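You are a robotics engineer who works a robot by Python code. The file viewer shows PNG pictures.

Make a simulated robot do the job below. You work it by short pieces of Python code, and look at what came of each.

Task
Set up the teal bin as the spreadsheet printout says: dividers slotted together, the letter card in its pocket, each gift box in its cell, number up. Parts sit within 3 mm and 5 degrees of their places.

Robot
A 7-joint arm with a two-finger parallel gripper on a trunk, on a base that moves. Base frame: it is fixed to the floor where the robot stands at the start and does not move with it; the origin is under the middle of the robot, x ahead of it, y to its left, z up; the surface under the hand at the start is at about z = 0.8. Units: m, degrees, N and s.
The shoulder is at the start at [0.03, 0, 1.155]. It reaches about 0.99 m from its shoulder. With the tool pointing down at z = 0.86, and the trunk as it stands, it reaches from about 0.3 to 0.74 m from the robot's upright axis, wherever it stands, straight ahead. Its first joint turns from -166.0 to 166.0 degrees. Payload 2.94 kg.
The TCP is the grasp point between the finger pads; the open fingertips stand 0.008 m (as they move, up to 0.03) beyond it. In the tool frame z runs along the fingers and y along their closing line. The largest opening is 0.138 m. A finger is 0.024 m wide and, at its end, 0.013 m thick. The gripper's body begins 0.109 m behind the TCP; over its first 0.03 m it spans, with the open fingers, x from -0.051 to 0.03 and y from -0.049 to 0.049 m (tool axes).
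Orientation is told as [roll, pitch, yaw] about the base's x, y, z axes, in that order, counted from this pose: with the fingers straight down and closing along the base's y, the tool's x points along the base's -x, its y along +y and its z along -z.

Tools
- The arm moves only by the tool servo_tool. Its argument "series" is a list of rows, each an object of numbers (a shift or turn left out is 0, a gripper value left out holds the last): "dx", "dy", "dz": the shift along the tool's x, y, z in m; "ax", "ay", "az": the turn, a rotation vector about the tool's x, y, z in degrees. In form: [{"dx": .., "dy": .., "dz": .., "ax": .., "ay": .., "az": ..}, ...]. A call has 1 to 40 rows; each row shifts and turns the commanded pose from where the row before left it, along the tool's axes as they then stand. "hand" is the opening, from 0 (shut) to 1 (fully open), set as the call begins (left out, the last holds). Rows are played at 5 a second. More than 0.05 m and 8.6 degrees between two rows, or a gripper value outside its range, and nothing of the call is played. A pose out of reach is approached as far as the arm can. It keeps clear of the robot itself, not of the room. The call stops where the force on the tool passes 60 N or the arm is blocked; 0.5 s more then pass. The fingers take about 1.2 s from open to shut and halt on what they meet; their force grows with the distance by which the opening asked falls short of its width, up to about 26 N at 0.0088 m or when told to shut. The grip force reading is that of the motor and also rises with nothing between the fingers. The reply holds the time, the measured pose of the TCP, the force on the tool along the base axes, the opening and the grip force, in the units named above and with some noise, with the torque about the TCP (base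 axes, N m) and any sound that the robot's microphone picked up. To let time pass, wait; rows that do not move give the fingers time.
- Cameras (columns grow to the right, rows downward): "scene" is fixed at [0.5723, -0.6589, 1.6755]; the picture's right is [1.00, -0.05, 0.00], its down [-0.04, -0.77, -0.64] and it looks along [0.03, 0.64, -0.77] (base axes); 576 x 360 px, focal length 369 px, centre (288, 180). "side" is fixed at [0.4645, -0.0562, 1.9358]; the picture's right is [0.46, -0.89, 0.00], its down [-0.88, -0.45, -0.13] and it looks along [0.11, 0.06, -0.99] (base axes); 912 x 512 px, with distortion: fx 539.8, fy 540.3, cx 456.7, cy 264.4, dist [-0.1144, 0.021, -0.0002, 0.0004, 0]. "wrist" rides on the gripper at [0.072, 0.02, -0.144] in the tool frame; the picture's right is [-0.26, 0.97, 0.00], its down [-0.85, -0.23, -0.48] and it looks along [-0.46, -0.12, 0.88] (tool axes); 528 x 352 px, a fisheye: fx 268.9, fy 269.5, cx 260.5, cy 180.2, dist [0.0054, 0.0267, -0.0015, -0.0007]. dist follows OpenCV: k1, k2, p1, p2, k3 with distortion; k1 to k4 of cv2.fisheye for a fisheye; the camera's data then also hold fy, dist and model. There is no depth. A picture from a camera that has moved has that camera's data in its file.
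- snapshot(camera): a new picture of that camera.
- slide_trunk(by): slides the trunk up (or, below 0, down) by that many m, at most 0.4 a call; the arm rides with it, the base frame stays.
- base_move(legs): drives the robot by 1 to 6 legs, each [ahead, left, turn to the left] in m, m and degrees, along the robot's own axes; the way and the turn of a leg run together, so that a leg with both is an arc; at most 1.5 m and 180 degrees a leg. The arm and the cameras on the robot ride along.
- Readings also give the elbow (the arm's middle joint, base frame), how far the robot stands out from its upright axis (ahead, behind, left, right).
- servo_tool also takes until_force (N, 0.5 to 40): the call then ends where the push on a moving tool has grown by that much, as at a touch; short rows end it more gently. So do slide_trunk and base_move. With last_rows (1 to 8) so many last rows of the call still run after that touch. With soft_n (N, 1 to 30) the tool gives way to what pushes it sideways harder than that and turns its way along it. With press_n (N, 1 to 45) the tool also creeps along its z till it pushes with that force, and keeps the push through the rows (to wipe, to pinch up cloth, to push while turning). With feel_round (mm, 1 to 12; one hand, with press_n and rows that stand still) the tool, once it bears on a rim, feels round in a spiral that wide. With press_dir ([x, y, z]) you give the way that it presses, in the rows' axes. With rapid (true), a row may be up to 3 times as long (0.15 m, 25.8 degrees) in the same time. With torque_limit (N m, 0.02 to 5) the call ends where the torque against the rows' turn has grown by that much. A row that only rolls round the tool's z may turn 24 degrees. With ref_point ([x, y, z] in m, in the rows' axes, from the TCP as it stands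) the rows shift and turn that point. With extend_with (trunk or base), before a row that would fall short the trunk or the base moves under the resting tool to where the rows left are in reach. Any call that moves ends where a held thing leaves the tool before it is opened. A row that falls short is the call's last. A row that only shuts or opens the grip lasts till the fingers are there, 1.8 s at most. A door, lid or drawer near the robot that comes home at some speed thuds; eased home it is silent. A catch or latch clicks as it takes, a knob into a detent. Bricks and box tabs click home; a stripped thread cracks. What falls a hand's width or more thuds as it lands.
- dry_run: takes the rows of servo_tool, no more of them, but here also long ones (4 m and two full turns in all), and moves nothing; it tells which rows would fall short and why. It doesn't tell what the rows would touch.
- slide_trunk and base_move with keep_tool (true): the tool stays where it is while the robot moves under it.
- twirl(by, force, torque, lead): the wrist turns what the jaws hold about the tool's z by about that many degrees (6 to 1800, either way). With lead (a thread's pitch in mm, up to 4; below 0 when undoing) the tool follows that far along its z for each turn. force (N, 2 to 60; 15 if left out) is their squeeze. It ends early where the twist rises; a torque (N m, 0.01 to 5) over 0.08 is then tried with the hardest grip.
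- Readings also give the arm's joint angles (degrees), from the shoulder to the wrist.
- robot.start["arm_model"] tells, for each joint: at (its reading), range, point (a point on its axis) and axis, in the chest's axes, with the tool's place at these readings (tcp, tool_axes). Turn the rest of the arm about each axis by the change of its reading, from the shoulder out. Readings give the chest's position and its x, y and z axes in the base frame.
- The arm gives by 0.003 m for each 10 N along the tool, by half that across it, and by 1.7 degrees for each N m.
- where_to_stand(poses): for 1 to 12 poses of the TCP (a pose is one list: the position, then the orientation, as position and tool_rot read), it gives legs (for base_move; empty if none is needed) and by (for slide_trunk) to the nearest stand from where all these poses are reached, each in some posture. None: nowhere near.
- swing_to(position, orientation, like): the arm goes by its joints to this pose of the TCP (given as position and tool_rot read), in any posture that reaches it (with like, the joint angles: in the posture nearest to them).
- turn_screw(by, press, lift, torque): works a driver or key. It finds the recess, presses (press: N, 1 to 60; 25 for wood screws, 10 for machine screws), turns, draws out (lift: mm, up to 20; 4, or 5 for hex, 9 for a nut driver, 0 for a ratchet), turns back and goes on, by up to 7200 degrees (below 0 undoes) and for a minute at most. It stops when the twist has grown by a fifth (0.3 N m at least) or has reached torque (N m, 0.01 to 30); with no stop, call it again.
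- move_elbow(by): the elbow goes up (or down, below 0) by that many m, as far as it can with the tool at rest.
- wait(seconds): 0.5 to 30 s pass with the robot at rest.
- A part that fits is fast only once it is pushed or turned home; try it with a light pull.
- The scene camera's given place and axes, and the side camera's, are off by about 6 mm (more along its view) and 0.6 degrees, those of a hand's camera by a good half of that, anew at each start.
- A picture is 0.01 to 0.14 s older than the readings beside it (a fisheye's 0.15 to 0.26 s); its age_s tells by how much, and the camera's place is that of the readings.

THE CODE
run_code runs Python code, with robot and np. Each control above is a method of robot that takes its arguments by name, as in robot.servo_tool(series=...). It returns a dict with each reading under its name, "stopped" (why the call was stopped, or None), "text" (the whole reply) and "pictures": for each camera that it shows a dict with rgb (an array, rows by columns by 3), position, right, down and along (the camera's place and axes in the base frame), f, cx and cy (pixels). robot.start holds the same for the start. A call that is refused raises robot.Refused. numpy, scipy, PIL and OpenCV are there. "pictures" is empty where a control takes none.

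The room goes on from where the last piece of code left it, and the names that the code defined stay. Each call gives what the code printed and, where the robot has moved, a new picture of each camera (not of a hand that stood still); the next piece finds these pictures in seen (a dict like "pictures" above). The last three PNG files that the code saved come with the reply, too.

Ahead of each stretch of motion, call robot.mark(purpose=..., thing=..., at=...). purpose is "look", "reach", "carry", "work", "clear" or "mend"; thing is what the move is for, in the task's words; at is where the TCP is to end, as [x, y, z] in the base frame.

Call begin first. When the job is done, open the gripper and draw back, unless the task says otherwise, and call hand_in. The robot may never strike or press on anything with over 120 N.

Request:
begin()

```text
The code runs in /workdir/runs/start0.
clock: 0.0
position: [0.3975, 0.0202, 1.1274]
tool_rot: [0.0, 0.0, 0.0]
ft_force: [-0.1, -0.4, 0.1]
torque: [0.01, -0.01, 0.0]
gripper_width: 0.1379
grip_force: 0.0
joint angles: [7.2, 0.1, 10.3, 114.6, 0.0, 65.3, 3.1]
elbow: [0.0643, -0.0016, 1.5144]
trunk travel left (down, up): [-0.375, 0.079]
robot x, y, heading: [-0.0005, 0.0033, -0.1]
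stands out: [0.448, 0.283, 0.283, 0.283]
chest position: [-0.0006, -0.0007, 1.155]
chest axes: [[1.0, 0.0, 0.0], [0.0, 1.0, 0.0], [0.0, 0.0, 1.0]]
at 0 s; pictures: scene, wrist, side
```

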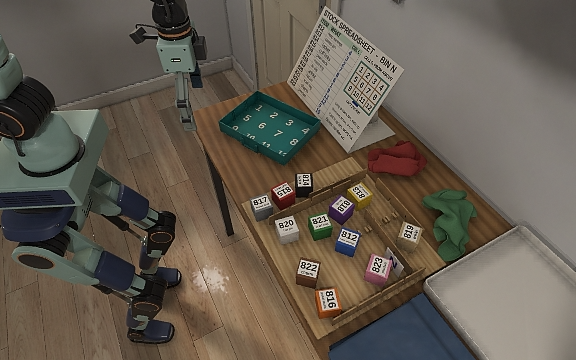

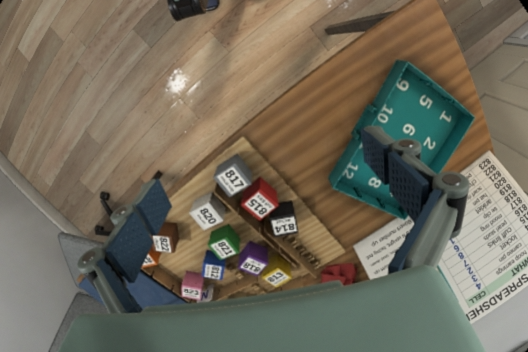

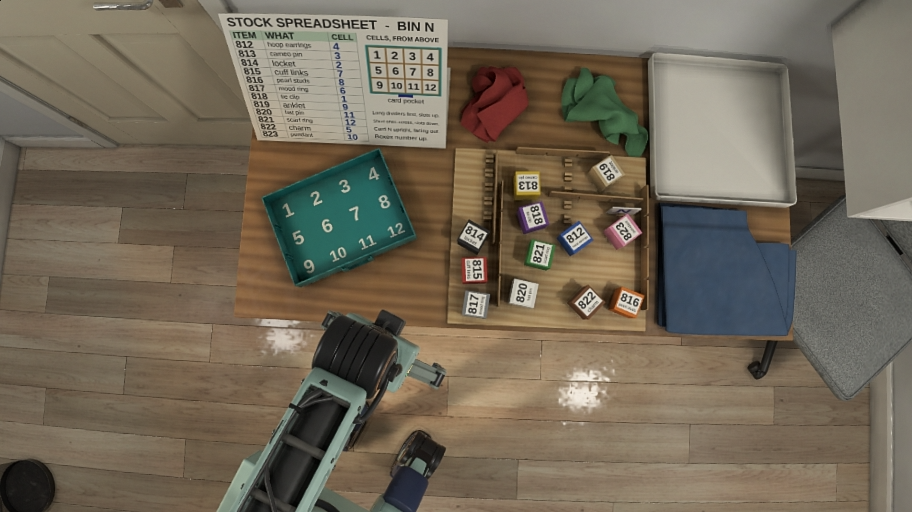

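```python
import cv2, json
from PIL import Image
print(robot.start.keys())
print(robot.start['text'])
print(robot.start['arm_model'])
P0=robot.start['pictures']
for k,v in P0.items():
    print(k,{a:(b if a!='rgb' else b.shape) for a,b in v.items()})
def crop(img,x0,y0,x1,y1,s,name,interp=cv2.INTER_CUBIC):
    c=img[y0:y1,x0:x1]
    c=cv2.resize(c,None,fx=s,fy=s,interpolation=interp)
    Image.fromarray(c).save(name)
crop(P0['side']['rgb'],210,0,460,160,5,'a.png')
crop(P0['side']['rgb'],440,135,670,340,5,'b.png')
crop(P0['side']['rgb'],250,140,430,300,6,'c.png')
```

```text
dict_keys(['stopped', 'text', 'clock', 'position', 'tool_rot', 'ft_force', 'torque', 'gripper_width', 'grip_force', 'joint angles', 'elbow', 'trunk travel left (down, up)', 'robot x, y, heading', 'stands out', 'chest position', 'chest axes', 'pictures', 'arm_model'])
clock: 0.0
position: [0.3975, 0.0202, 1.1274]
tool_rot: [0.0, 0.0, 0.0]
ft_force: [-0.1, -0.4, 0.1]
torque: [0.01, -0.01, 0.0]
gripper_width: 0.1379
grip_force: 0.0
joint angles: [7.2, 0.1, 10.3, 114.6, 0.0, 65.3, 3.1]
elbow: [0.0643, -0.0016, 1.5144]
trunk travel left (down, up): [-0.375, 0.079]
robot x, y, heading: [-0.0005, 0.0033, -0.1]
stands out: [0.448, 0.283, 0.283, 0.283]
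chest position: [-0.0006, -0.0007, 1.155]
chest axes: [[1.0, 0.0, 0.0], [0.0, 1.0, 0.0], [0.0, 0.0, 1.0]]
{'at': [7.24, 0.1, 10.33, 114.58, -0.03, 65.33, 3.1], 'range': [[-164.0, 164.0], [-84.0, 118.0], [-147.0, 147.0], [2.0, 147.0], [-164.0, 164.0], [-115.0, 115.0], [-172.0, 172.0]], 'point': [[0.03, 0.0, -0.14], [0.03, 0.0, 0.0], [0.0302, 0.0, 0.108], [0.0648, 0.0018, 0.3599], [0.1806, 0.008, 0.3443], [0.3966, 0.0197, 0.2449], [0.3966, 0.0197, 0.1749]], 'axis': [[0.0, 0.0, -1.0], [0.1261, 0.992, 0.0], [0.0017, -0.0002, 1.0], [-0.0539, 0.9985, 0.0003], [0.9074, 0.0491, -0.4175], [-0.0541, 0.9985, -0.0001], [-0.0001, -0.0001, -1.0]], 'slides': [False, False, False, False, False, False, False], 'tcp': [0.3966, 0.0197, -0.0271], 'tool_axes': [[-1.0, -0.0001, 0.0001], [-0.0001, 1.0, -0.0001], [-0.0001, -0.0001, -1.0]]}
scene {'position': array([ 0.5723, -0.6589,  1.6755]), 'right': array([ 0.9986, -0.0527,  0.    ]), 'down': array([-0.0407, -0.77  , -0.6368]), 'along': array([ 0.0336,  0.6359, -0.771 ]), 'f': 369.1, 'cx': 288.0, 'cy': 180.0, 'age_s': 0.098, 'rgb': (360, 576, 3)}
wrist {'position': array([0.3236, 0.0399, 1.2713]), 'right': array([ 0.2622,  0.965 , -0.0014]), 'down': array([ 0.8496, -0.2302,  0.4745]), 'along': array([ 0.4576, -0.1256, -0.8802]), 'f': 268.9, 'cx': 260.5, 'cy': 180.2, 'fy': 269.5, 'dist': array([ 0.0054,  0.0267, -0.0015, -0.0007]), 'model': 'fisheye', 'age_s': 0.187, 'rgb': (352, 528, 3)}
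side {'position': array([ 0.4645, -0.0562,  1.9358]), 'right': array([ 0.4577, -0.8891,  0.    ]), 'down': array([-0.8821, -0.4541, -0.1251]), 'along': array([ 0.1112,  0.0573, -0.9921]), 'f': 539.8, 'cx': 456.7, 'cy': 264.4, 'fy': 540.3, 'dist': array([-0.1144,  0.021 , -0.0002,  0.0004,  0.    ]), 'model': 'radial', 'age_s': 0.108, 'rgb': (512, 912, 3)}
at 0 s; pictures: a.png, b.png, c.png
```

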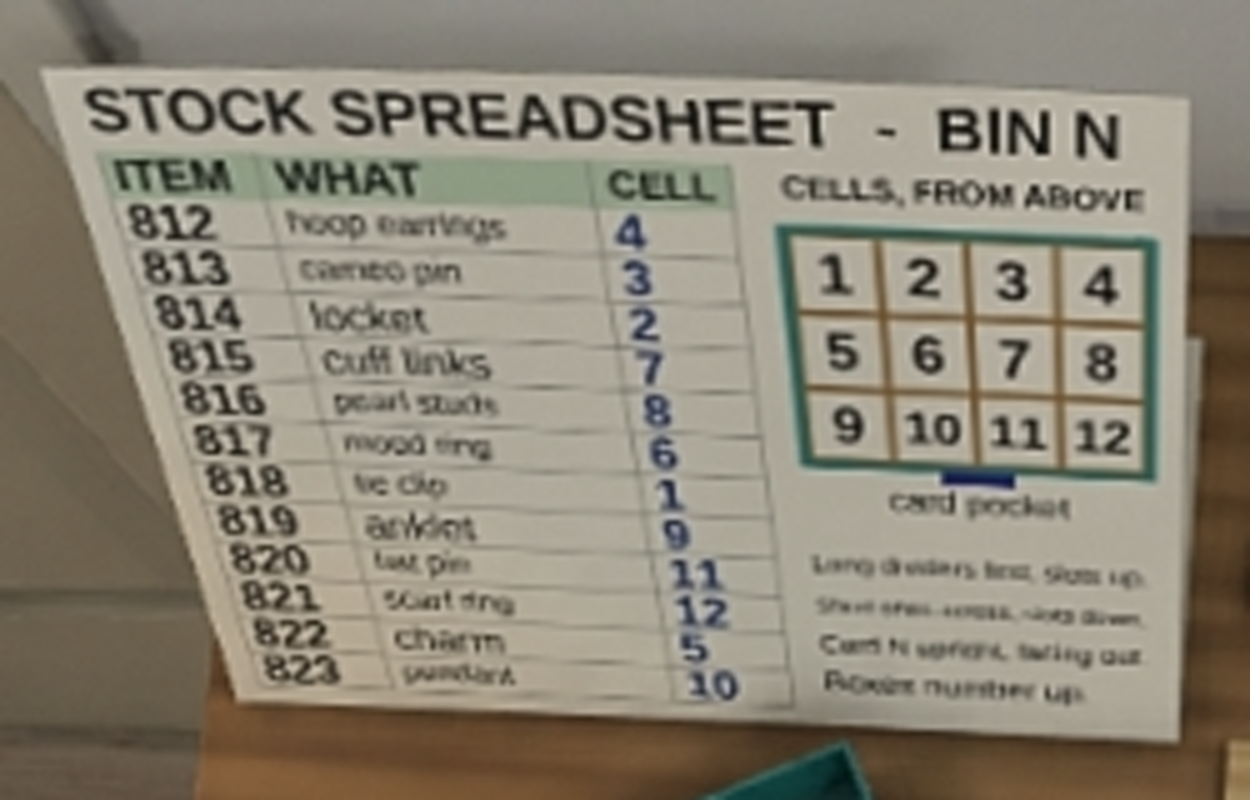

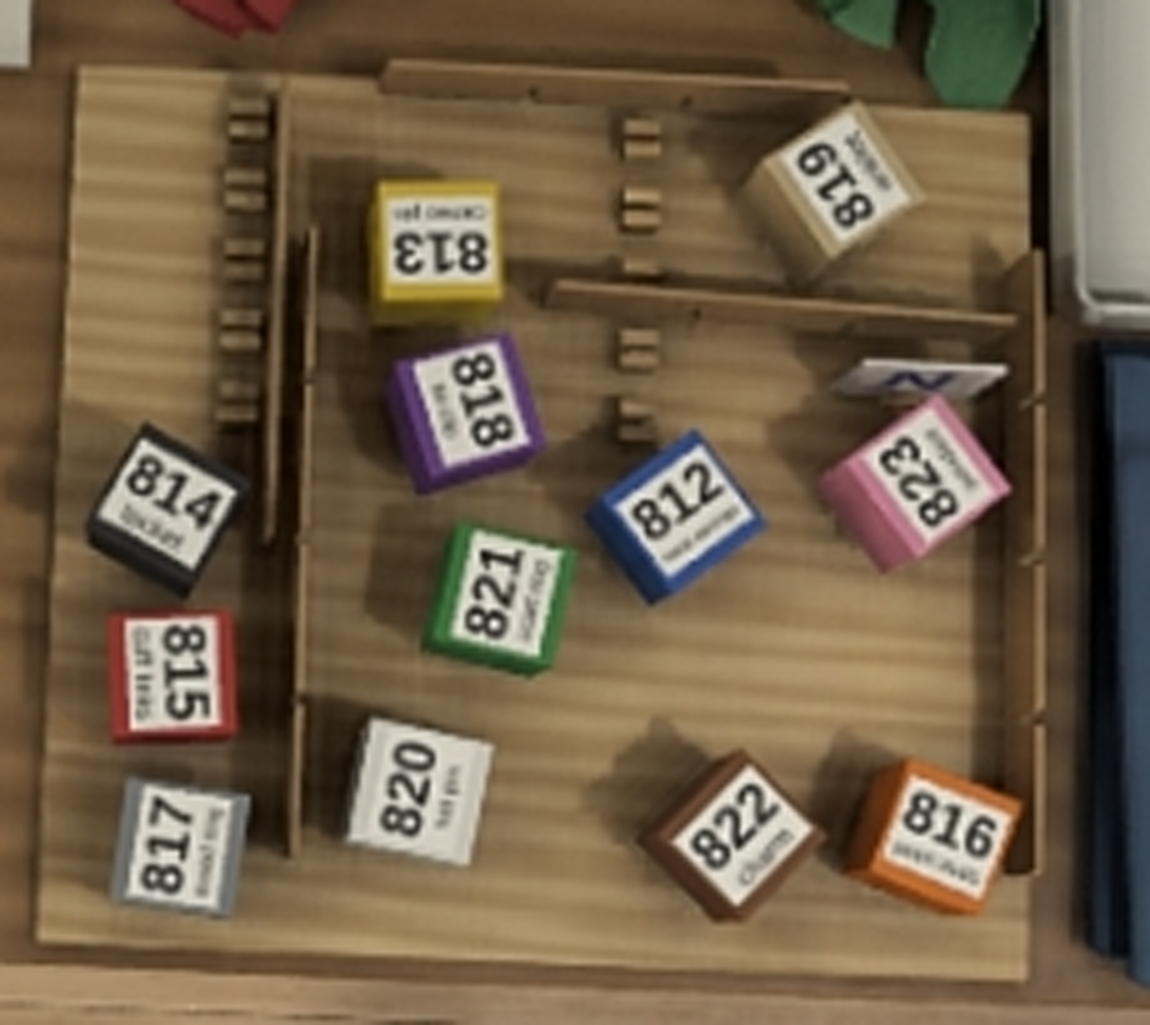

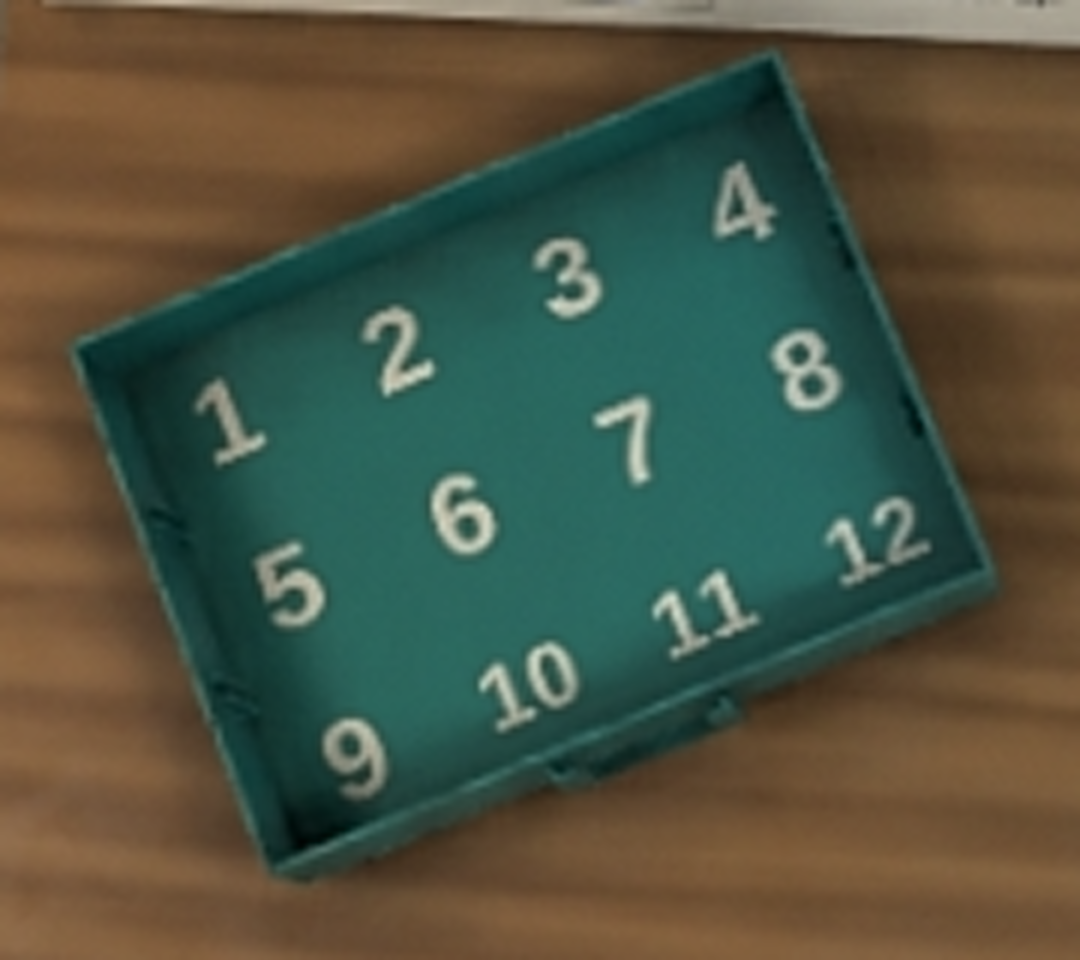

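```python
def snap(cam,n=1):
    ims=[]
    for i in range(n):
        r=robot.snapshot(camera=cam)
        p=r['pictures'][cam]
        ims.append(p['rgb'].astype(np.float32))
    p=dict(p); p['f32']=np.mean(ims,0); p['rgb']=np.clip(p['f32']+0.5,0,255).astype(np.uint8)
    return p
import time
t=time.time()
S0=snap('side',8); C0=snap('scene',8); W0=snap('wrist',8)
print(time.time()-t)
crop(C0['rgb'],235,150,445,350,6,'a.png')
crop(C0['rgb'],205,80,335,175,9,'b.png')
crop(W0['rgb'],130,130,370,310,5,'c.png')
```

```text
19.633408784866333
at 0 s; pictures: a.png, b.png, c.png
```

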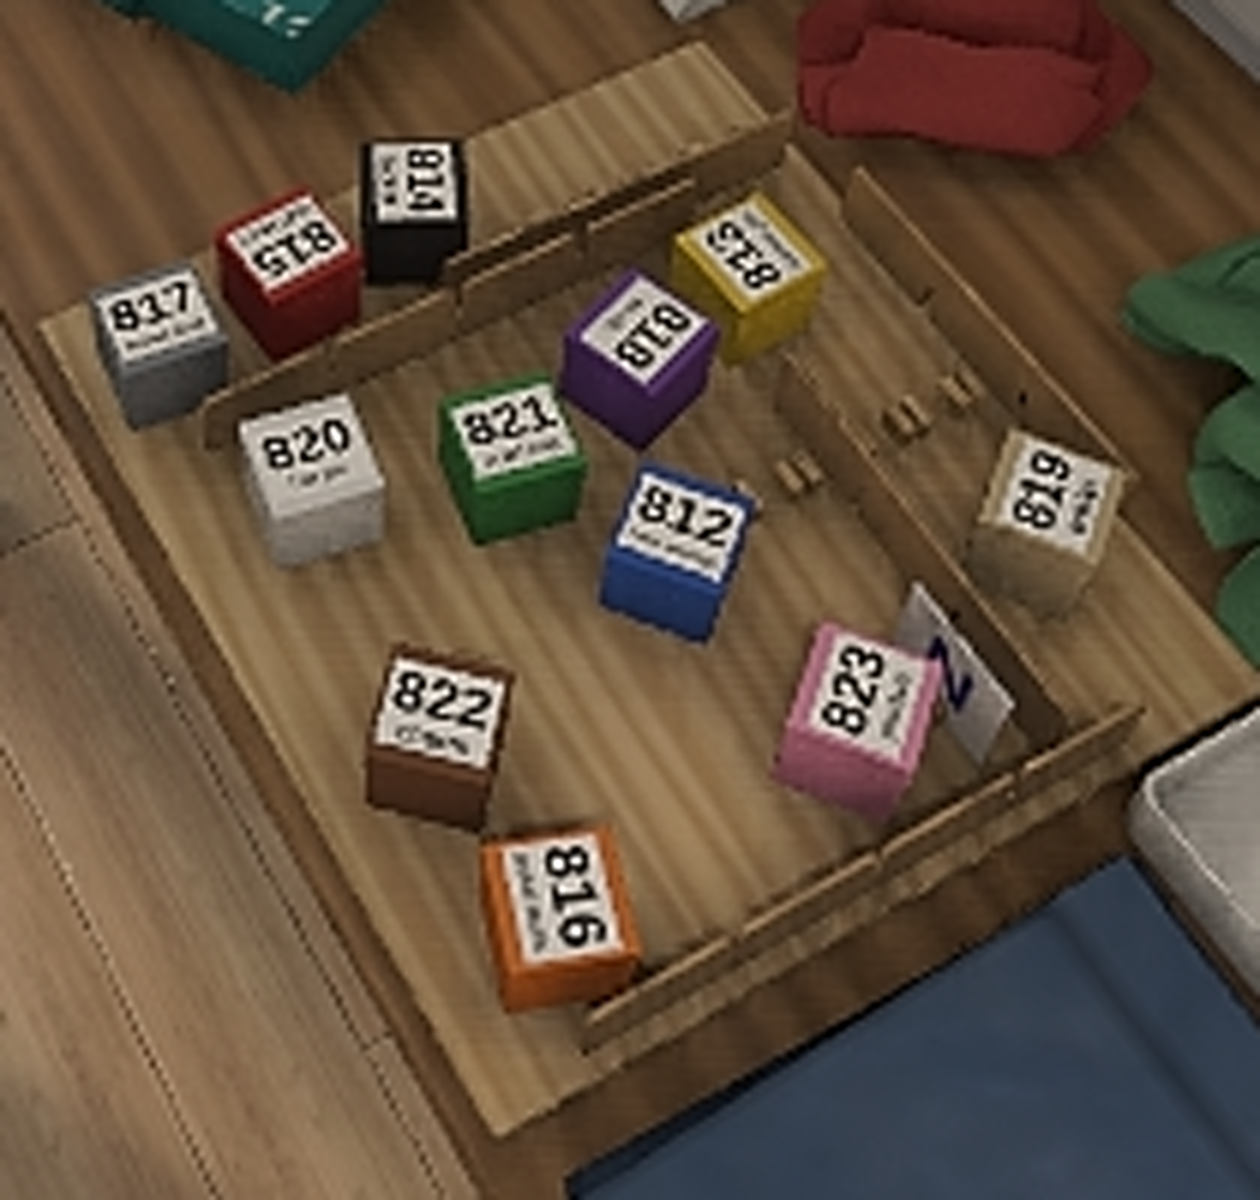

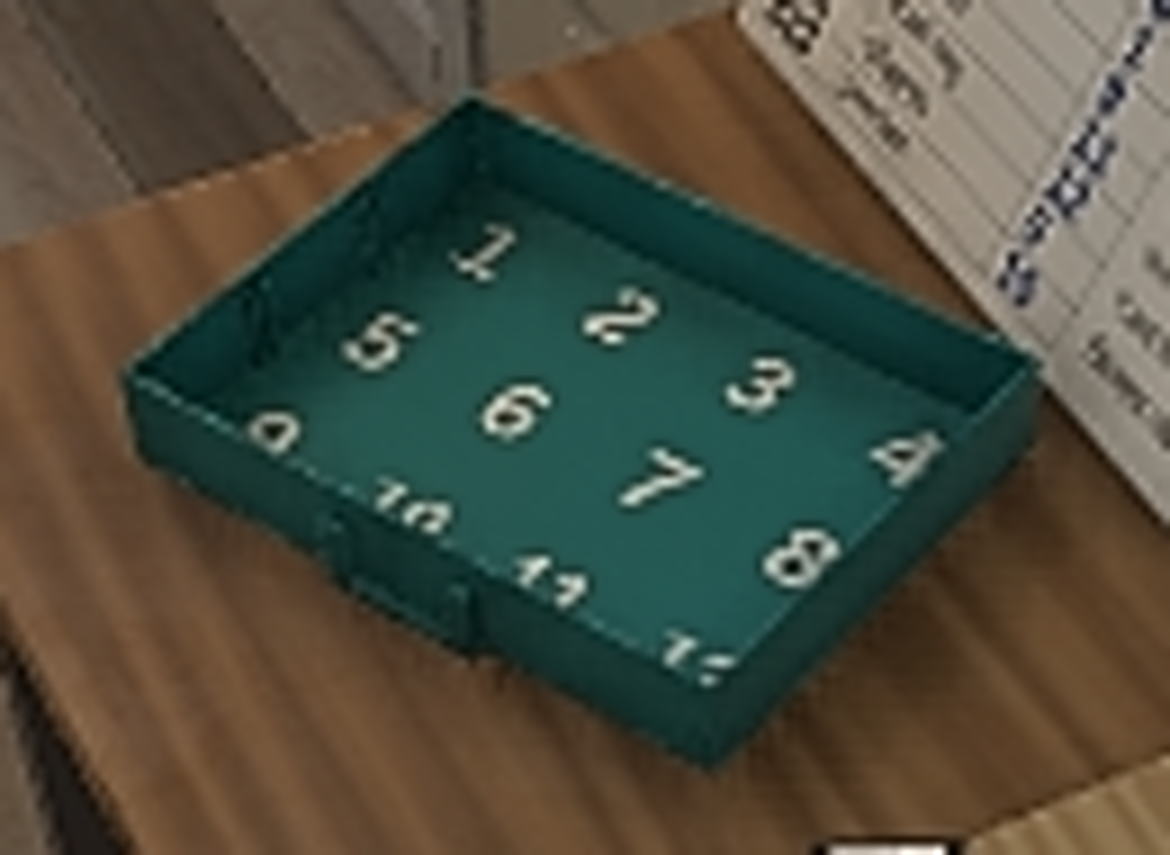

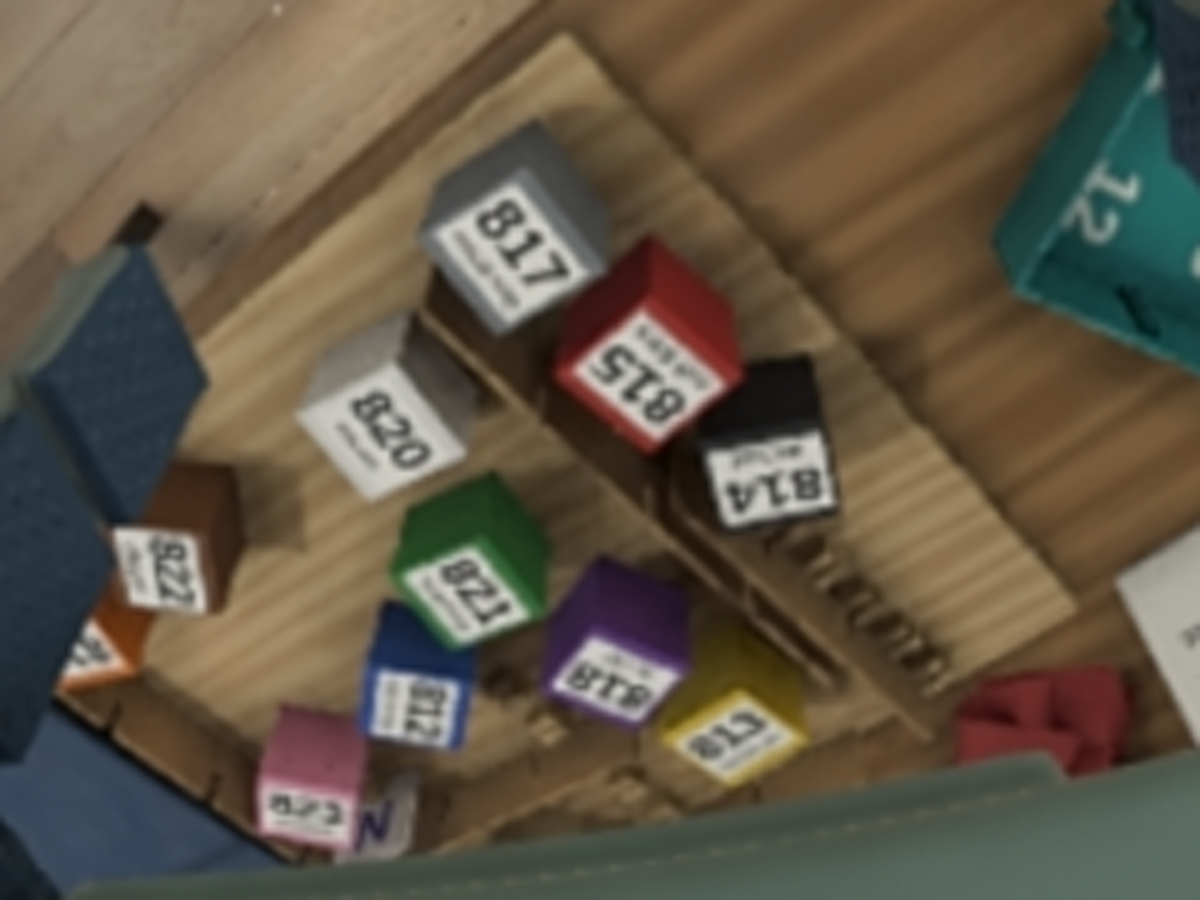

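```python
from scipy.spatial.transform import Rotation as Rot
from scipy.optimize import least_squares
def camR(p):
    R=np.array([p['right'],p['down'],p['along']],float)
    U,S,Vt=np.linalg.svd(R); return U@Vt   # world->cam
def proj(p,X):
    X=np.atleast_2d(np.array(X,float))
    Y=(X-p['position'])@camR(p).T
    fx=p['f']; fy=p.get('fy',fx); m=p.get('model')
    if m=='fisheye':
        r=np.hypot(Y[:,0],Y[:,1]); th=np.arctan2(r,Y[:,2]); k=p['dist']
        td=th*(1+k[0]*th**2+k[1]*th**4+k[2]*th**6+k[3]*th**8)
        s=td/np.maximum(r,1e-12); x=Y[:,0]*s; y=Y[:,1]*s
    else:
        x=Y[:,0]/Y[:,2]; y=Y[:,1]/Y[:,2]
        if m=='radial':
            k1,k2,p1,p2,k3=p['dist']; r2=x*x+y*y; d=1+k1*r2+k2*r2**2+k3*r2**3
            x,y=x*d+2*p1*x*y+p2*(r2+2*x*x), y*d+p1*(r2+2*y*y)+2*p2*x*y
    return np.stack([fx*x+p['cx'],fy*y+p['cy']],1)
def ray(p,uv):
    uv=np.atleast_2d(np.array(uv,float))
    fx=p['f']; fy=p.get('fy',fx); m=p.get('model')
    x=(uv[:,0]-p['cx'])/fx; y=(uv[:,1]-p['cy'])/fy
    if m=='fisheye':
        td=np.hypot(x,y); th=td.copy(); k=p['dist']
        for i in range(30): th=td/(1+k[0]*th**2+k[1]*th**4+k[2]*th**6+k[3]*th**8)
        s=np.sin(th)/np.maximum(td,1e-12); D=np.stack([x*s,y*s,np.cos(th)],1)
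    else:
        if m=='radial':
            k1,k2,p1,p2,k3=p['dist']; x0,y0=x.copy(),y.copy()
            for i in range(30):
                r2=x*x+y*y; d=1+k1*r2+k2*r2**2+k3*r2**3
                x,y=(x0-2*p1*x*y-p2*(r2+2*x*x))/d,(y0-p1*(r2+2*y*y)-2*p2*x*y)/d
        D=np.stack([x,y,np.ones_like(x)],1); D/=np.linalg.norm(D,axis=1)[:,None]
    return D@camR(p)
def onz(p,uv,z):
    D=ray(p,uv); t=(z-p['position'][2])/D[:,2]
    return p['position']+D*t[:,None]
def tri(obs):
    A=np.zeros((3,3)); b=np.zeros(3)
    for p,uv in obs:
        d=ray(p,uv)[0]; M=np.eye(3)-np.outer(d,d); A+=M; b+=M@p['position']
    X=np.linalg.solve(A,b)
    return X,[np.round(proj(p,X)[0]-uv,1) for p,uv in obs]
def uncrop(x0,y0,s,pt): return np.array([x0+(pt[0]+0.5)/s-0.5,y0+(pt[1]+0.5)/s-0.5])
np.set_printoptions(precision=4,suppress=True,linewidth=160)
sb=lambda *p:uncrop(440,135,5,p); sc=lambda *p:uncrop(250,140,6,p)
ca=lambda *p:uncrop(235,150,6,p); cb=lambda *p:uncrop(205,80,9,p); wc=lambda *p:uncrop(130,130,5,p)
for name,obs in [('bin1',[(S0,sc(72,345)),(C0,cb(470,92))]),('bin4',[(S0,sc(777,50)),(C0,cb(1042,365))]),('bin12',[(S0,sc(993,572)),(C0,cb(722,682)),(W0,wc(1015,290))]),('bin9',[(S0,sc(272,872)),(C0,cb(122,378))]),
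  ('board fl',[(S0,sb(38,940)),(C0,ca(38,320)),(W0,wc(565,32))]),('board bl',[(S0,sb(78,67)),(C0,ca(700,42)),(W0,wc(1075,607))]),('board fr',[(S0,sb(1027,978)),(C0,ca(500,1135))]),
  ('L1 front top',[(S0,sb(294,855)),(C0,ca(203,405)),(W0,wc(420,312))]),('L1 back top',[(S0,sb(314,228)),(C0,ca(692,182)),(W0,wc(835,682))]),
  ('L2 front top',[(S0,sb(1037,873)),(C0,ca(588,1020))]),('L2 back top',[(S0,sb(1040,252)),(C0,ca(1140,708))]),
  ('S1 back top',[(S0,sb(285,85)),(C0,ca(790,112)),(W0,wc(928,738))]),('S1 front top',[(S0,sb(268,540)),(C0,ca(445,265))]),
  ('S2 left top',[(S0,sb(390,62)),(C0,ca(860,168))]),('S2 r top',[(S0,sb(848,86)),(C0,ca(1135,478))]),
  ('S3 left top',[(S0,sb(556,283)),(C0,ca(790,360))]),
  ('card l',[(S0,sb(862,360)),(C0,ca(918,583))]),('card r',[(S0,sb(1008,367)),(C0,ca(1014,706))]),
  ('817',[(S0,sb(180,848)),(C0,ca(156,312)),(W0,wc(514,250))]),('821',[(S0,sb(508,598)),(C0,ca(515,428)),(W0,wc(468,592))]),('816',[(S0,sb(948,836)),(C0,ca(562,898))]),('819',[(S0,sb(843,185)),(C0,ca(1055,495))]),
  ]:
    print(name,*tri(obs))
crop(S0['rgb'],470,138,570,250,10,'a.png')
crop(S0['rgb'],540,138,660,250,10,'b.png')
crop(S0['rgb'],355,30,455,150,9,'c.png')
```

```text
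bin1 [0.5214 0.4252 0.8709] [array([-0.4,  1.3]), array([ 0.8, -0.2])]
bin4 [0.7273 0.2602 0.864 ] [array([ 0. , -0.1]), array([-0.,  0.])]
bin12 [0.5991 0.1091 0.8533] [array([-0.3,  0.8]), array([-1.3,  2. ]), array([3.2, 3.3])]
bin9 [0.3945 0.277  0.8592] [array([-0.6,  1.8]), array([ 1.2, -0.2])]
board fl [ 0.4698 -0.0304  0.8165] [array([-0.4,  1.7]), array([-0.1,  0.5]), array([1.8, 1.9])]
board bl [0.8117 0.1264 0.8148] [array([-0.1,  1.2]), array([-1. ,  2.5]), array([3.3, 2.7])]
board fr [ 0.6511 -0.4086  0.8039] [array([ 0.4, -0.9]), array([-0.9,  0.2])]
L1 front top [ 0.5477 -0.1073  0.8516] [array([-0.1,  1.4]), array([-0.5,  0.7]), array([2. , 1.8])]
L1 back top [0.7834 0.0037 0.8517] [array([-0.9,  0.7]), array([-0.9,  2.1]), array([1.9, 2.5])]
L2 front top [ 0.6845 -0.3815  0.845 ] [array([ 0.3, -0.8]), array([-0.7,  0.2])]
L2 back top [ 0.9203 -0.2727  0.8535] [array([ 0.6, -1.1]), array([-1.1,  0.2])]
S1 back top [0.8348 0.0411 0.8544] [array([-0.1, -0.2]), array([-1.8,  2.7]), array([2.5, 2.7])]
S1 front top [ 0.6606 -0.0391  0.8597] [array([ 0.4, -1. ]), array([-0.8,  0.2])]
S2 left top [0.8632 0.0057 0.8631] [array([ 0.5, -1.1]), array([-0.9,  0.2])]
S2 r top [ 0.946  -0.1695  0.8589] [array([ 0.8, -1.4]), array([-1.3,  0.3])]
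S3 left top [ 0.8121 -0.0968  0.8542] [array([ 0.4, -0.8]), array([-0.7,  0.2])]
card l [ 0.8373 -0.2218  0.8714] [array([ 0.7, -1.4]), array([-1.3,  0.3])]
card r [ 0.8632 -0.2773  0.8703] [array([ 0.7, -1.3]), array([-1.3,  0.3])]
817 [ 0.5279 -0.0637  0.8622] [array([-0.9,  1.4]), array([-0.4,  1. ]), array([1.7, 2.5])]
821 [ 0.6808 -0.135   0.8584] [array([-0.9,  0.2]), array([-1.6,  2. ]), array([1.8, 2.8])]
816 [ 0.6792 -0.339   0.8555] [array([ 0.3, -0.8]), array([-0.7,  0.2])]
819 [ 0.9023 -0.184   0.8718] [array([ 1.1, -2.1]), array([-1.9,  0.4])]
at 0 s; pictures: a.png, b.png, c.png
```

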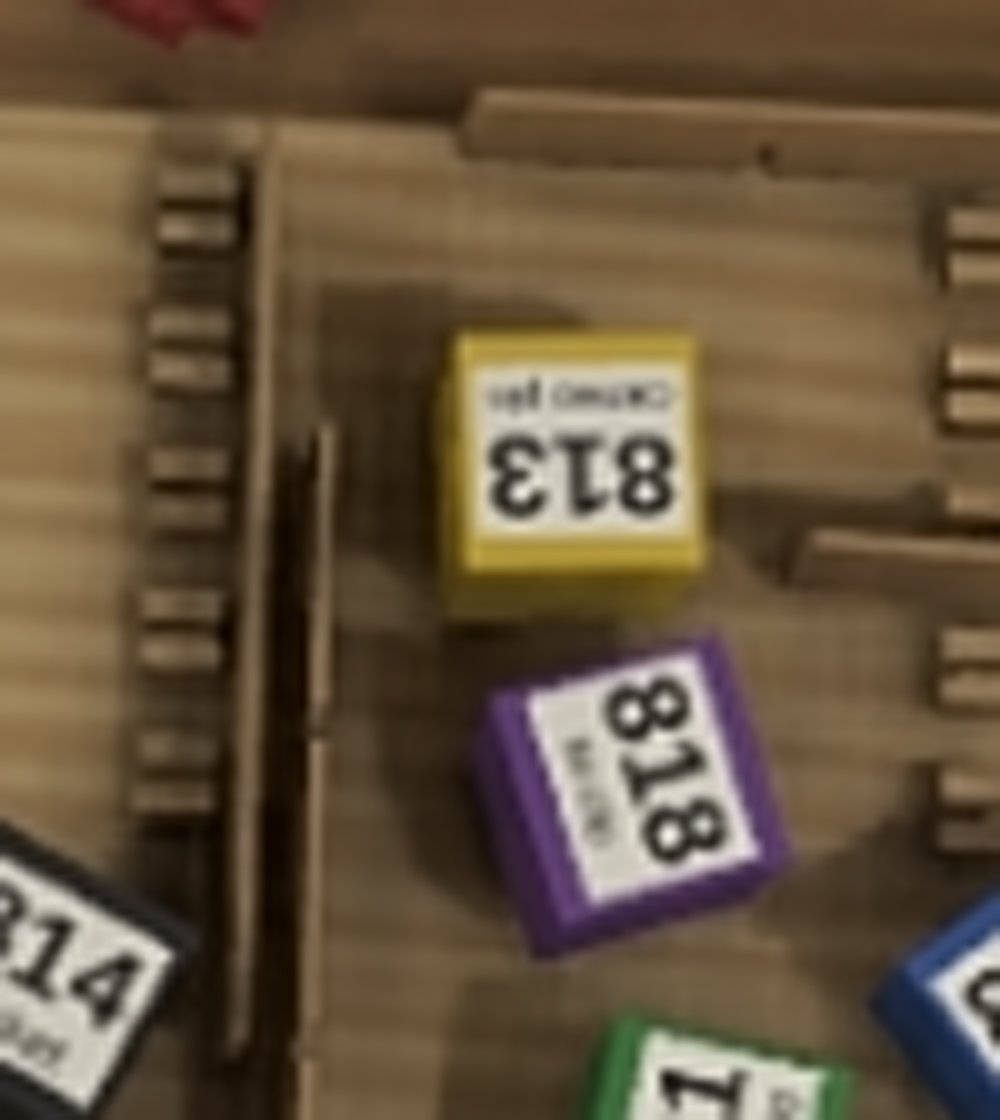

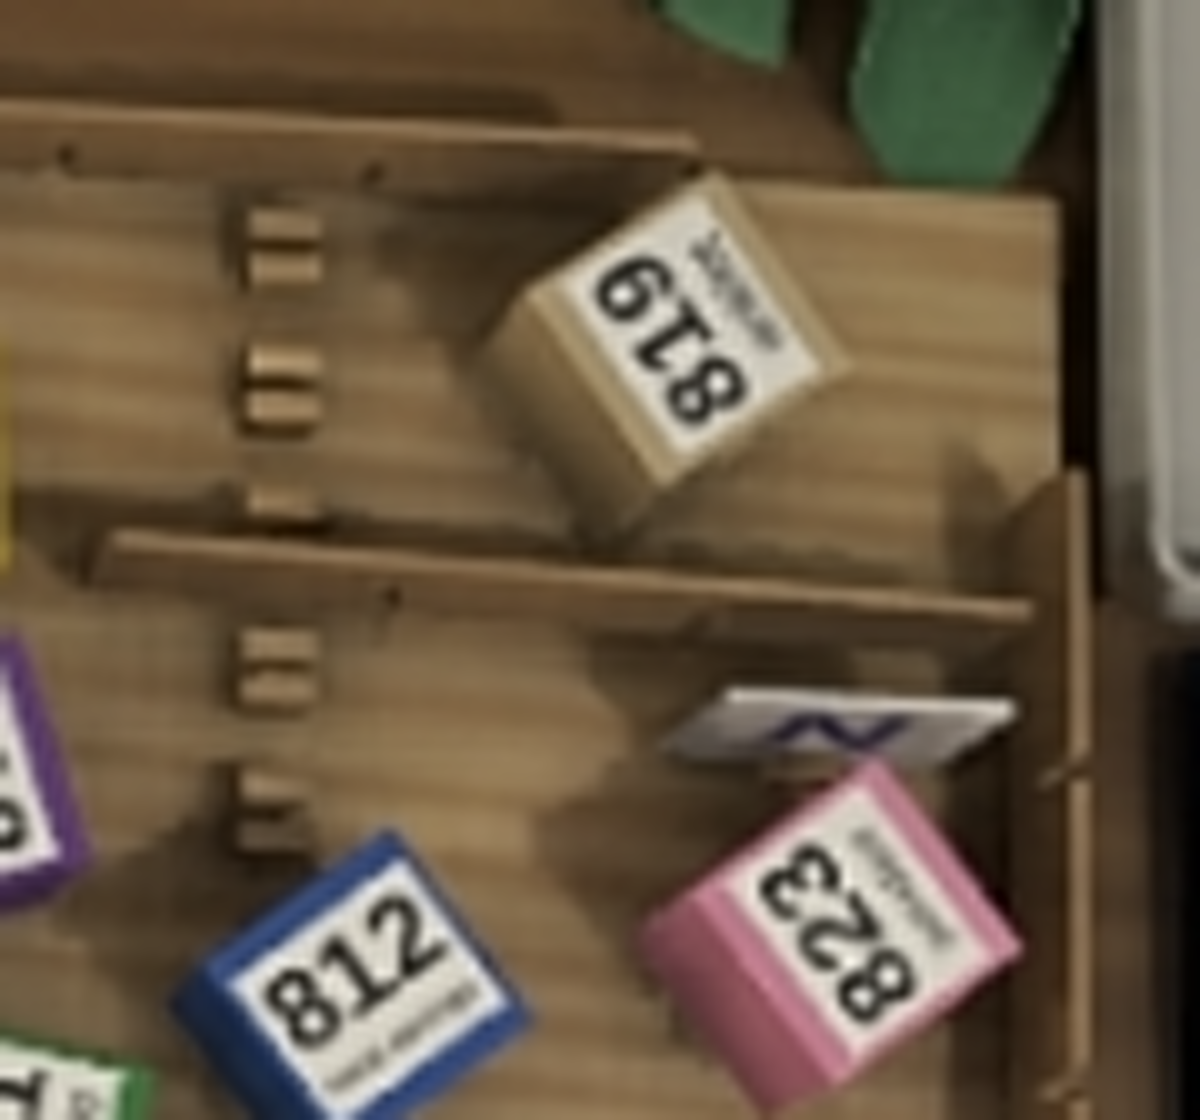

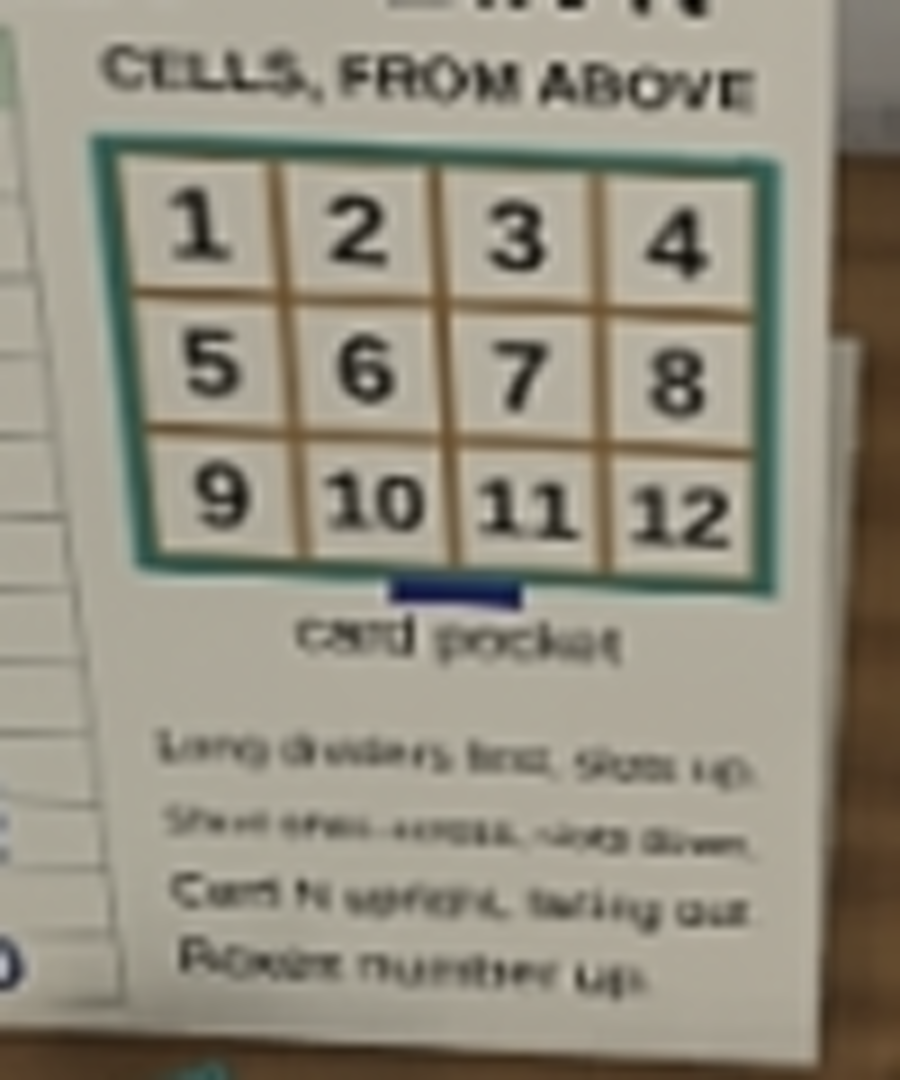

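```python
crop(C0['rgb'],140,0,230,145,7,'a.png')
crop(W0['rgb'],0,0,528,352,2.5,'b.png')
crop(C0['rgb'],0,0,288,360,3,'c.png')
r=robot.snapshot(camera='wrist'); print(r.keys()); print(r['text'])
poses=[[0.65,-0.06,0.86,0,0,25],[0.80,-0.327,0.86,0,0,25],[0.905,-0.08,0.86,0,0,-64],[0.90,-0.184,0.88,0,0,0],[0.85,-0.25,0.88,0,0,-64],[0.52,0.38,0.88,0,0,51],[0.69,0.25,0.88,0,0,51],[0.43,0.28,0.88,0,0,51],[0.528,-0.064,0.88,0,0,25],[0.905,-0.08,0.98,0,0,-64],[0.90,-0.184,0.98,0,0,0]]
r=robot.where_to_stand(poses=poses); print(r)
```

```text
dict_keys(['stopped', 'text', 'taken', 'pictures'])
taken
{'stopped': None, 'text': 'legs: [[0.45, -0.15, 0.0]]\nby: -0.3', 'legs': [[0.45, -0.15, 0.0]], 'by': -0.3, 'pictures': {}}
at 0 s; pictures: scene, wrist, side, a.png, b.png, c.png
```

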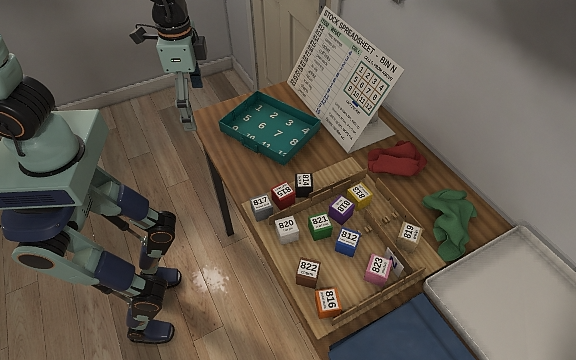

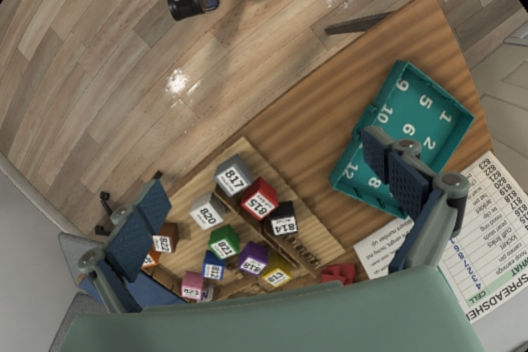

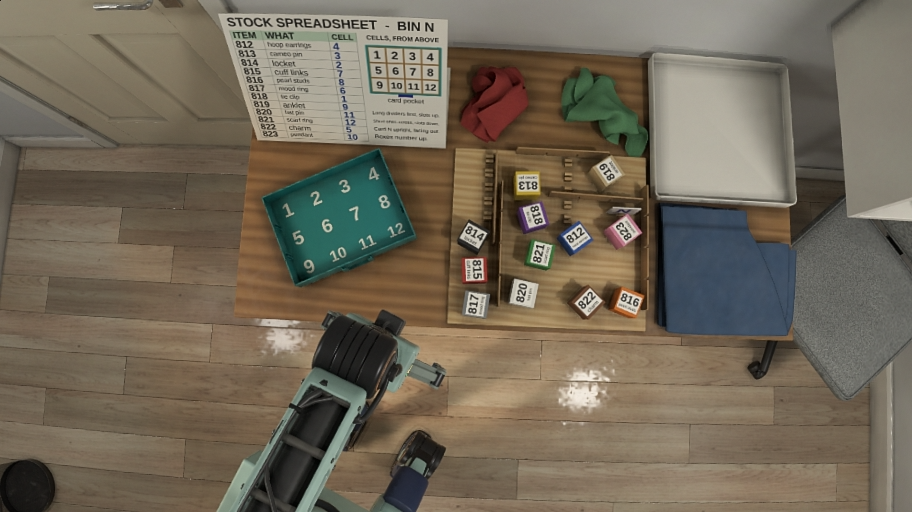

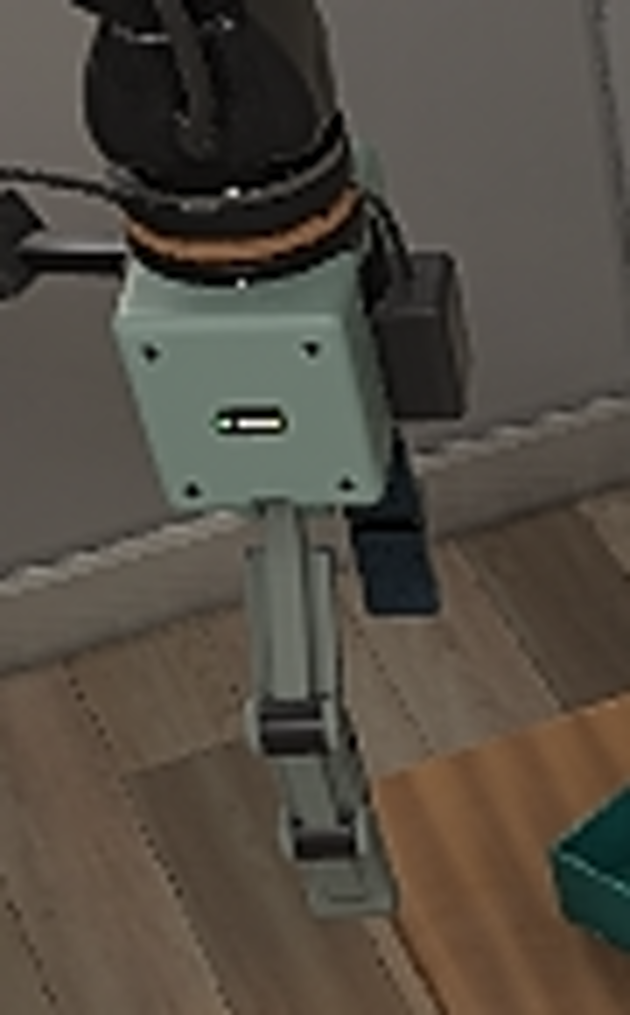

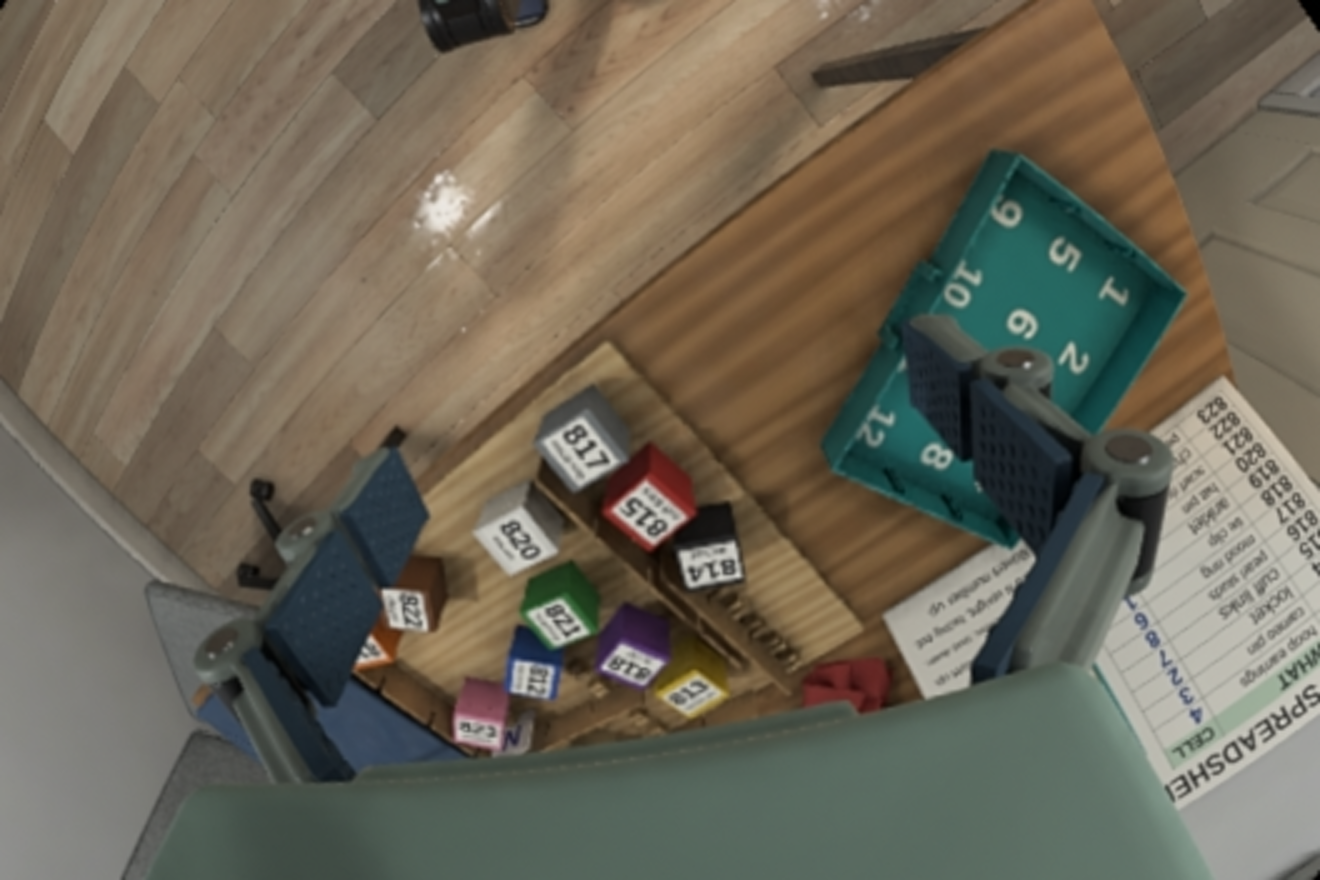

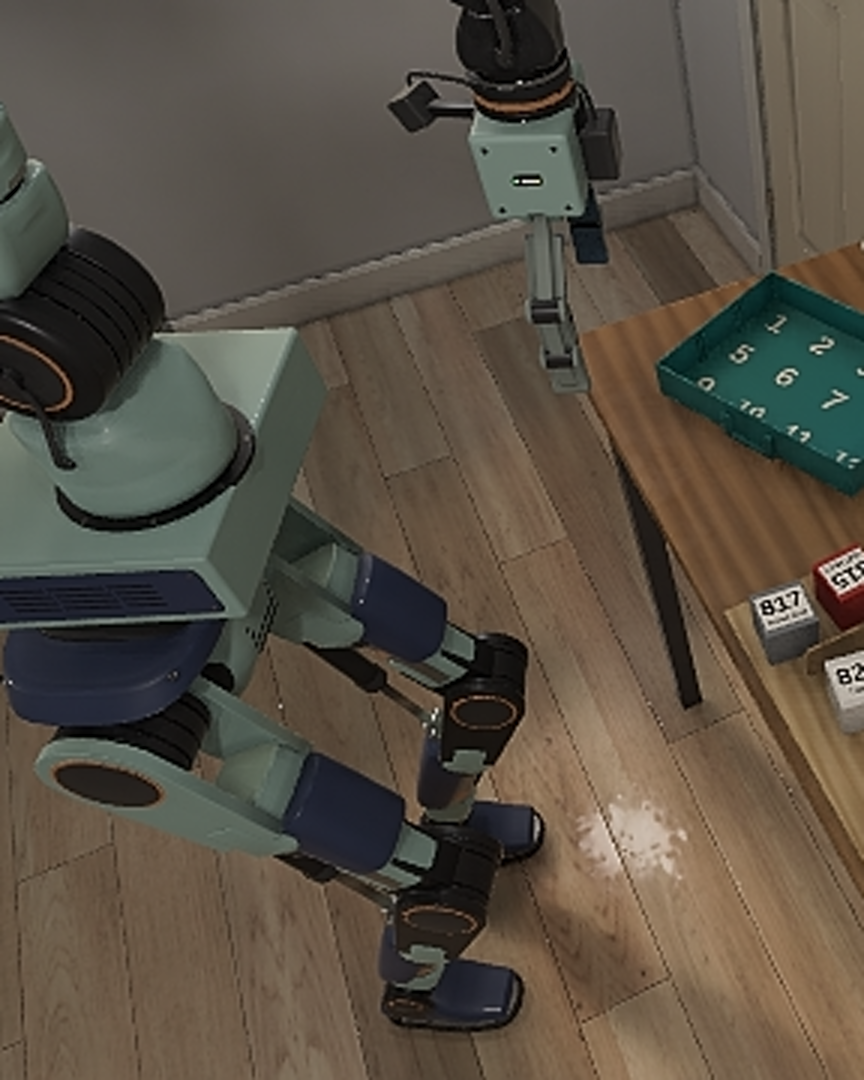

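```python
for i in range(4):
    p=robot.snapshot(camera='wrist')['pictures']['wrist']; print(p['position'],p['right'],p['along'],p['age_s'])
for uv in [(235,317),(446,327),(655,334),(793,338),(250,140),(447,47),(647,57)]:
    print(uv,onz(S0,uv,0.80))
print('printout',tri([(S0,uncrop(210,0,5,(42,68))),(C0,(326,6))]),tri([(S0,uncrop(210,0,5,(1190,100))),(C0,(404,68))]),tri([(S0,uncrop(210,0,5,(1180,741))),(C0,(348,153))]),tri([(S0,uncrop(210,0,5,(238,700))),(C0,(287,81))]))
AM=robot.start['arm_model']
q0=np.array(AM['at']); PT=np.array(AM['point']); AX=np.array(AM['axis']); AX/=np.linalg.norm(AX,axis=1)[:,None]
QR=np.array(AM['range'])
def fk(q):
    R=np.eye(3); t=np.zeros(3)
    for i in range(7):
        Ri=Rot.from_rotvec(AX[i]*np.radians(q[i]-q0[i])).as_matrix()
        t=t+R@(PT[i]-Ri@PT[i]); R=R@Ri
    return R@np.array(AM['tcp'])+t, R@np.array(AM['tool_axes']).T
R0=np.diag([-1.,1,-1])
def toolR(rpy): return Rot.from_euler('xyz',rpy,degrees=True).as_matrix()@R0
def ik(pos,yaw,base,qi=None):
    Rb=Rot.from_euler('z',base[2],degrees=True).as_matrix()
    pc=Rb.T@(np.array(pos)-np.array([base[0],base[1],1.155])); Rc=Rb.T@toolR([0,0,yaw])
    qi=q0 if qi is None else qi
    def f(q):
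        p,R=fk(q); return np.r_[(p-pc)*1000,Rot.from_matrix(R@Rc.T).as_rotvec()*300,0.002*(q[2]),0.002*q[4]]
    s=least_squares(f,qi,bounds=(QR[:,0],QR[:,1])); return np.round(s.x),round(np.linalg.norm(s.fun[:6]),2)
for P in poses: print(P,ik(P[:3],P[5],(0.22,-0.227,25.6)))
```

```text
[0.3236 0.0399 1.2713] [ 0.2622  0.965  -0.0014] [ 0.4576 -0.1256 -0.8802] 0.187
[0.3236 0.0399 1.2713] [ 0.2622  0.965  -0.0014] [ 0.4576 -0.1256 -0.8802] 0.187
[0.3236 0.0399 1.2713] [ 0.2622  0.965  -0.0014] [ 0.4576 -0.1256 -0.8802] 0.187
[0.3236 0.0399 1.2713] [ 0.2622  0.965  -0.0014] [ 0.4576 -0.1256 -0.8802] 0.187
(235, 317) [[0.2739 0.3793 0.8   ]]
(446, 327) [[ 0.4642 -0.0311  0.8   ]]
(655, 334) [[ 0.6521 -0.4329  0.8   ]]
(793, 338) [[ 0.784  -0.7179  0.8   ]]
(250, 140) [[0.6293 0.549  0.8   ]]
(447, 47) [[1.0251 0.2574 0.8   ]]
(647, 57) [[ 1.22   -0.1601  0.8   ]]
printout (array([0.7639, 0.5711, 1.0922]), [array([ 0.2, -0.6]), array([-0.3,  0.1])]) (array([0.9314, 0.2001, 1.0921]), [array([ 0.9, -1.9]), array([-1.3,  0.5])]) (array([0.8044, 0.1448, 0.8232]), [array([ 0.3, -0.8]), array([-0.6,  0.2])]) (array([0.6308, 0.5134, 0.8405]), [array([-0.1,  0.2]), array([ 0.1, -0. ])])
[0.65, -0.06, 0.86, 0, 0, 25] (array([  5.,  36.,  -0., 116.,  -0.,  28.,  -4.]), np.float64(0.0))
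[0.8, -0.327, 0.86, 0, 0, 25] (array([ 37.,  50.,  -0.,  86.,  -0.,  44., -37.]), np.float64(0.0))
[0.905, -0.08, 0.86, 0, 0, -64] (array([14., 67., -0., 50., -0., 63., 76.]), np.float64(0.0))
[0.9, -0.184, 0.88, 0, 0, 0] (array([23., 62., -0., 58., -0., 60.,  3.]), np.float64(0.0))
[0.85, -0.25, 0.88, 0, 0, -64] (array([29., 53., -0., 75., -0., 51., 61.]), np.float64(0.0))
[0.52, 0.38, 0.88, 0, 0, 51] (array([-40.,  62.,  -0.,  58.,  -0.,  60.,  14.]), np.float64(0.0))
[0.69, 0.25, 0.88, 0, 0, 51] (array([-21.,  59.,  -0.,  63.,  -0.,  58.,  -5.]), np.float64(0.0))
[0.43, 0.28, 0.88, 0, 0, 51] (array([-44.,  43.,  -0.,  96.,  -0.,  41.,  19.]), np.float64(0.0))
[0.528, -0.064, 0.88, 0, 0, 25] (array([ -3.,  23.,  -0., 138.,  -0.,  19.,   3.]), np.float64(0.0))
[0.905, -0.08, 0.98, 0, 0, -64] (array([14., 59., -0., 47., -0., 74., 76.]), np.float64(0.0))
[0.9, -0.184, 0.98, 0, 0, 0] (array([23., 54., -0., 55., -0., 70.,  3.]), np.float64(0.0))
at 0 s; pictures: none, as the robot has not moved
```

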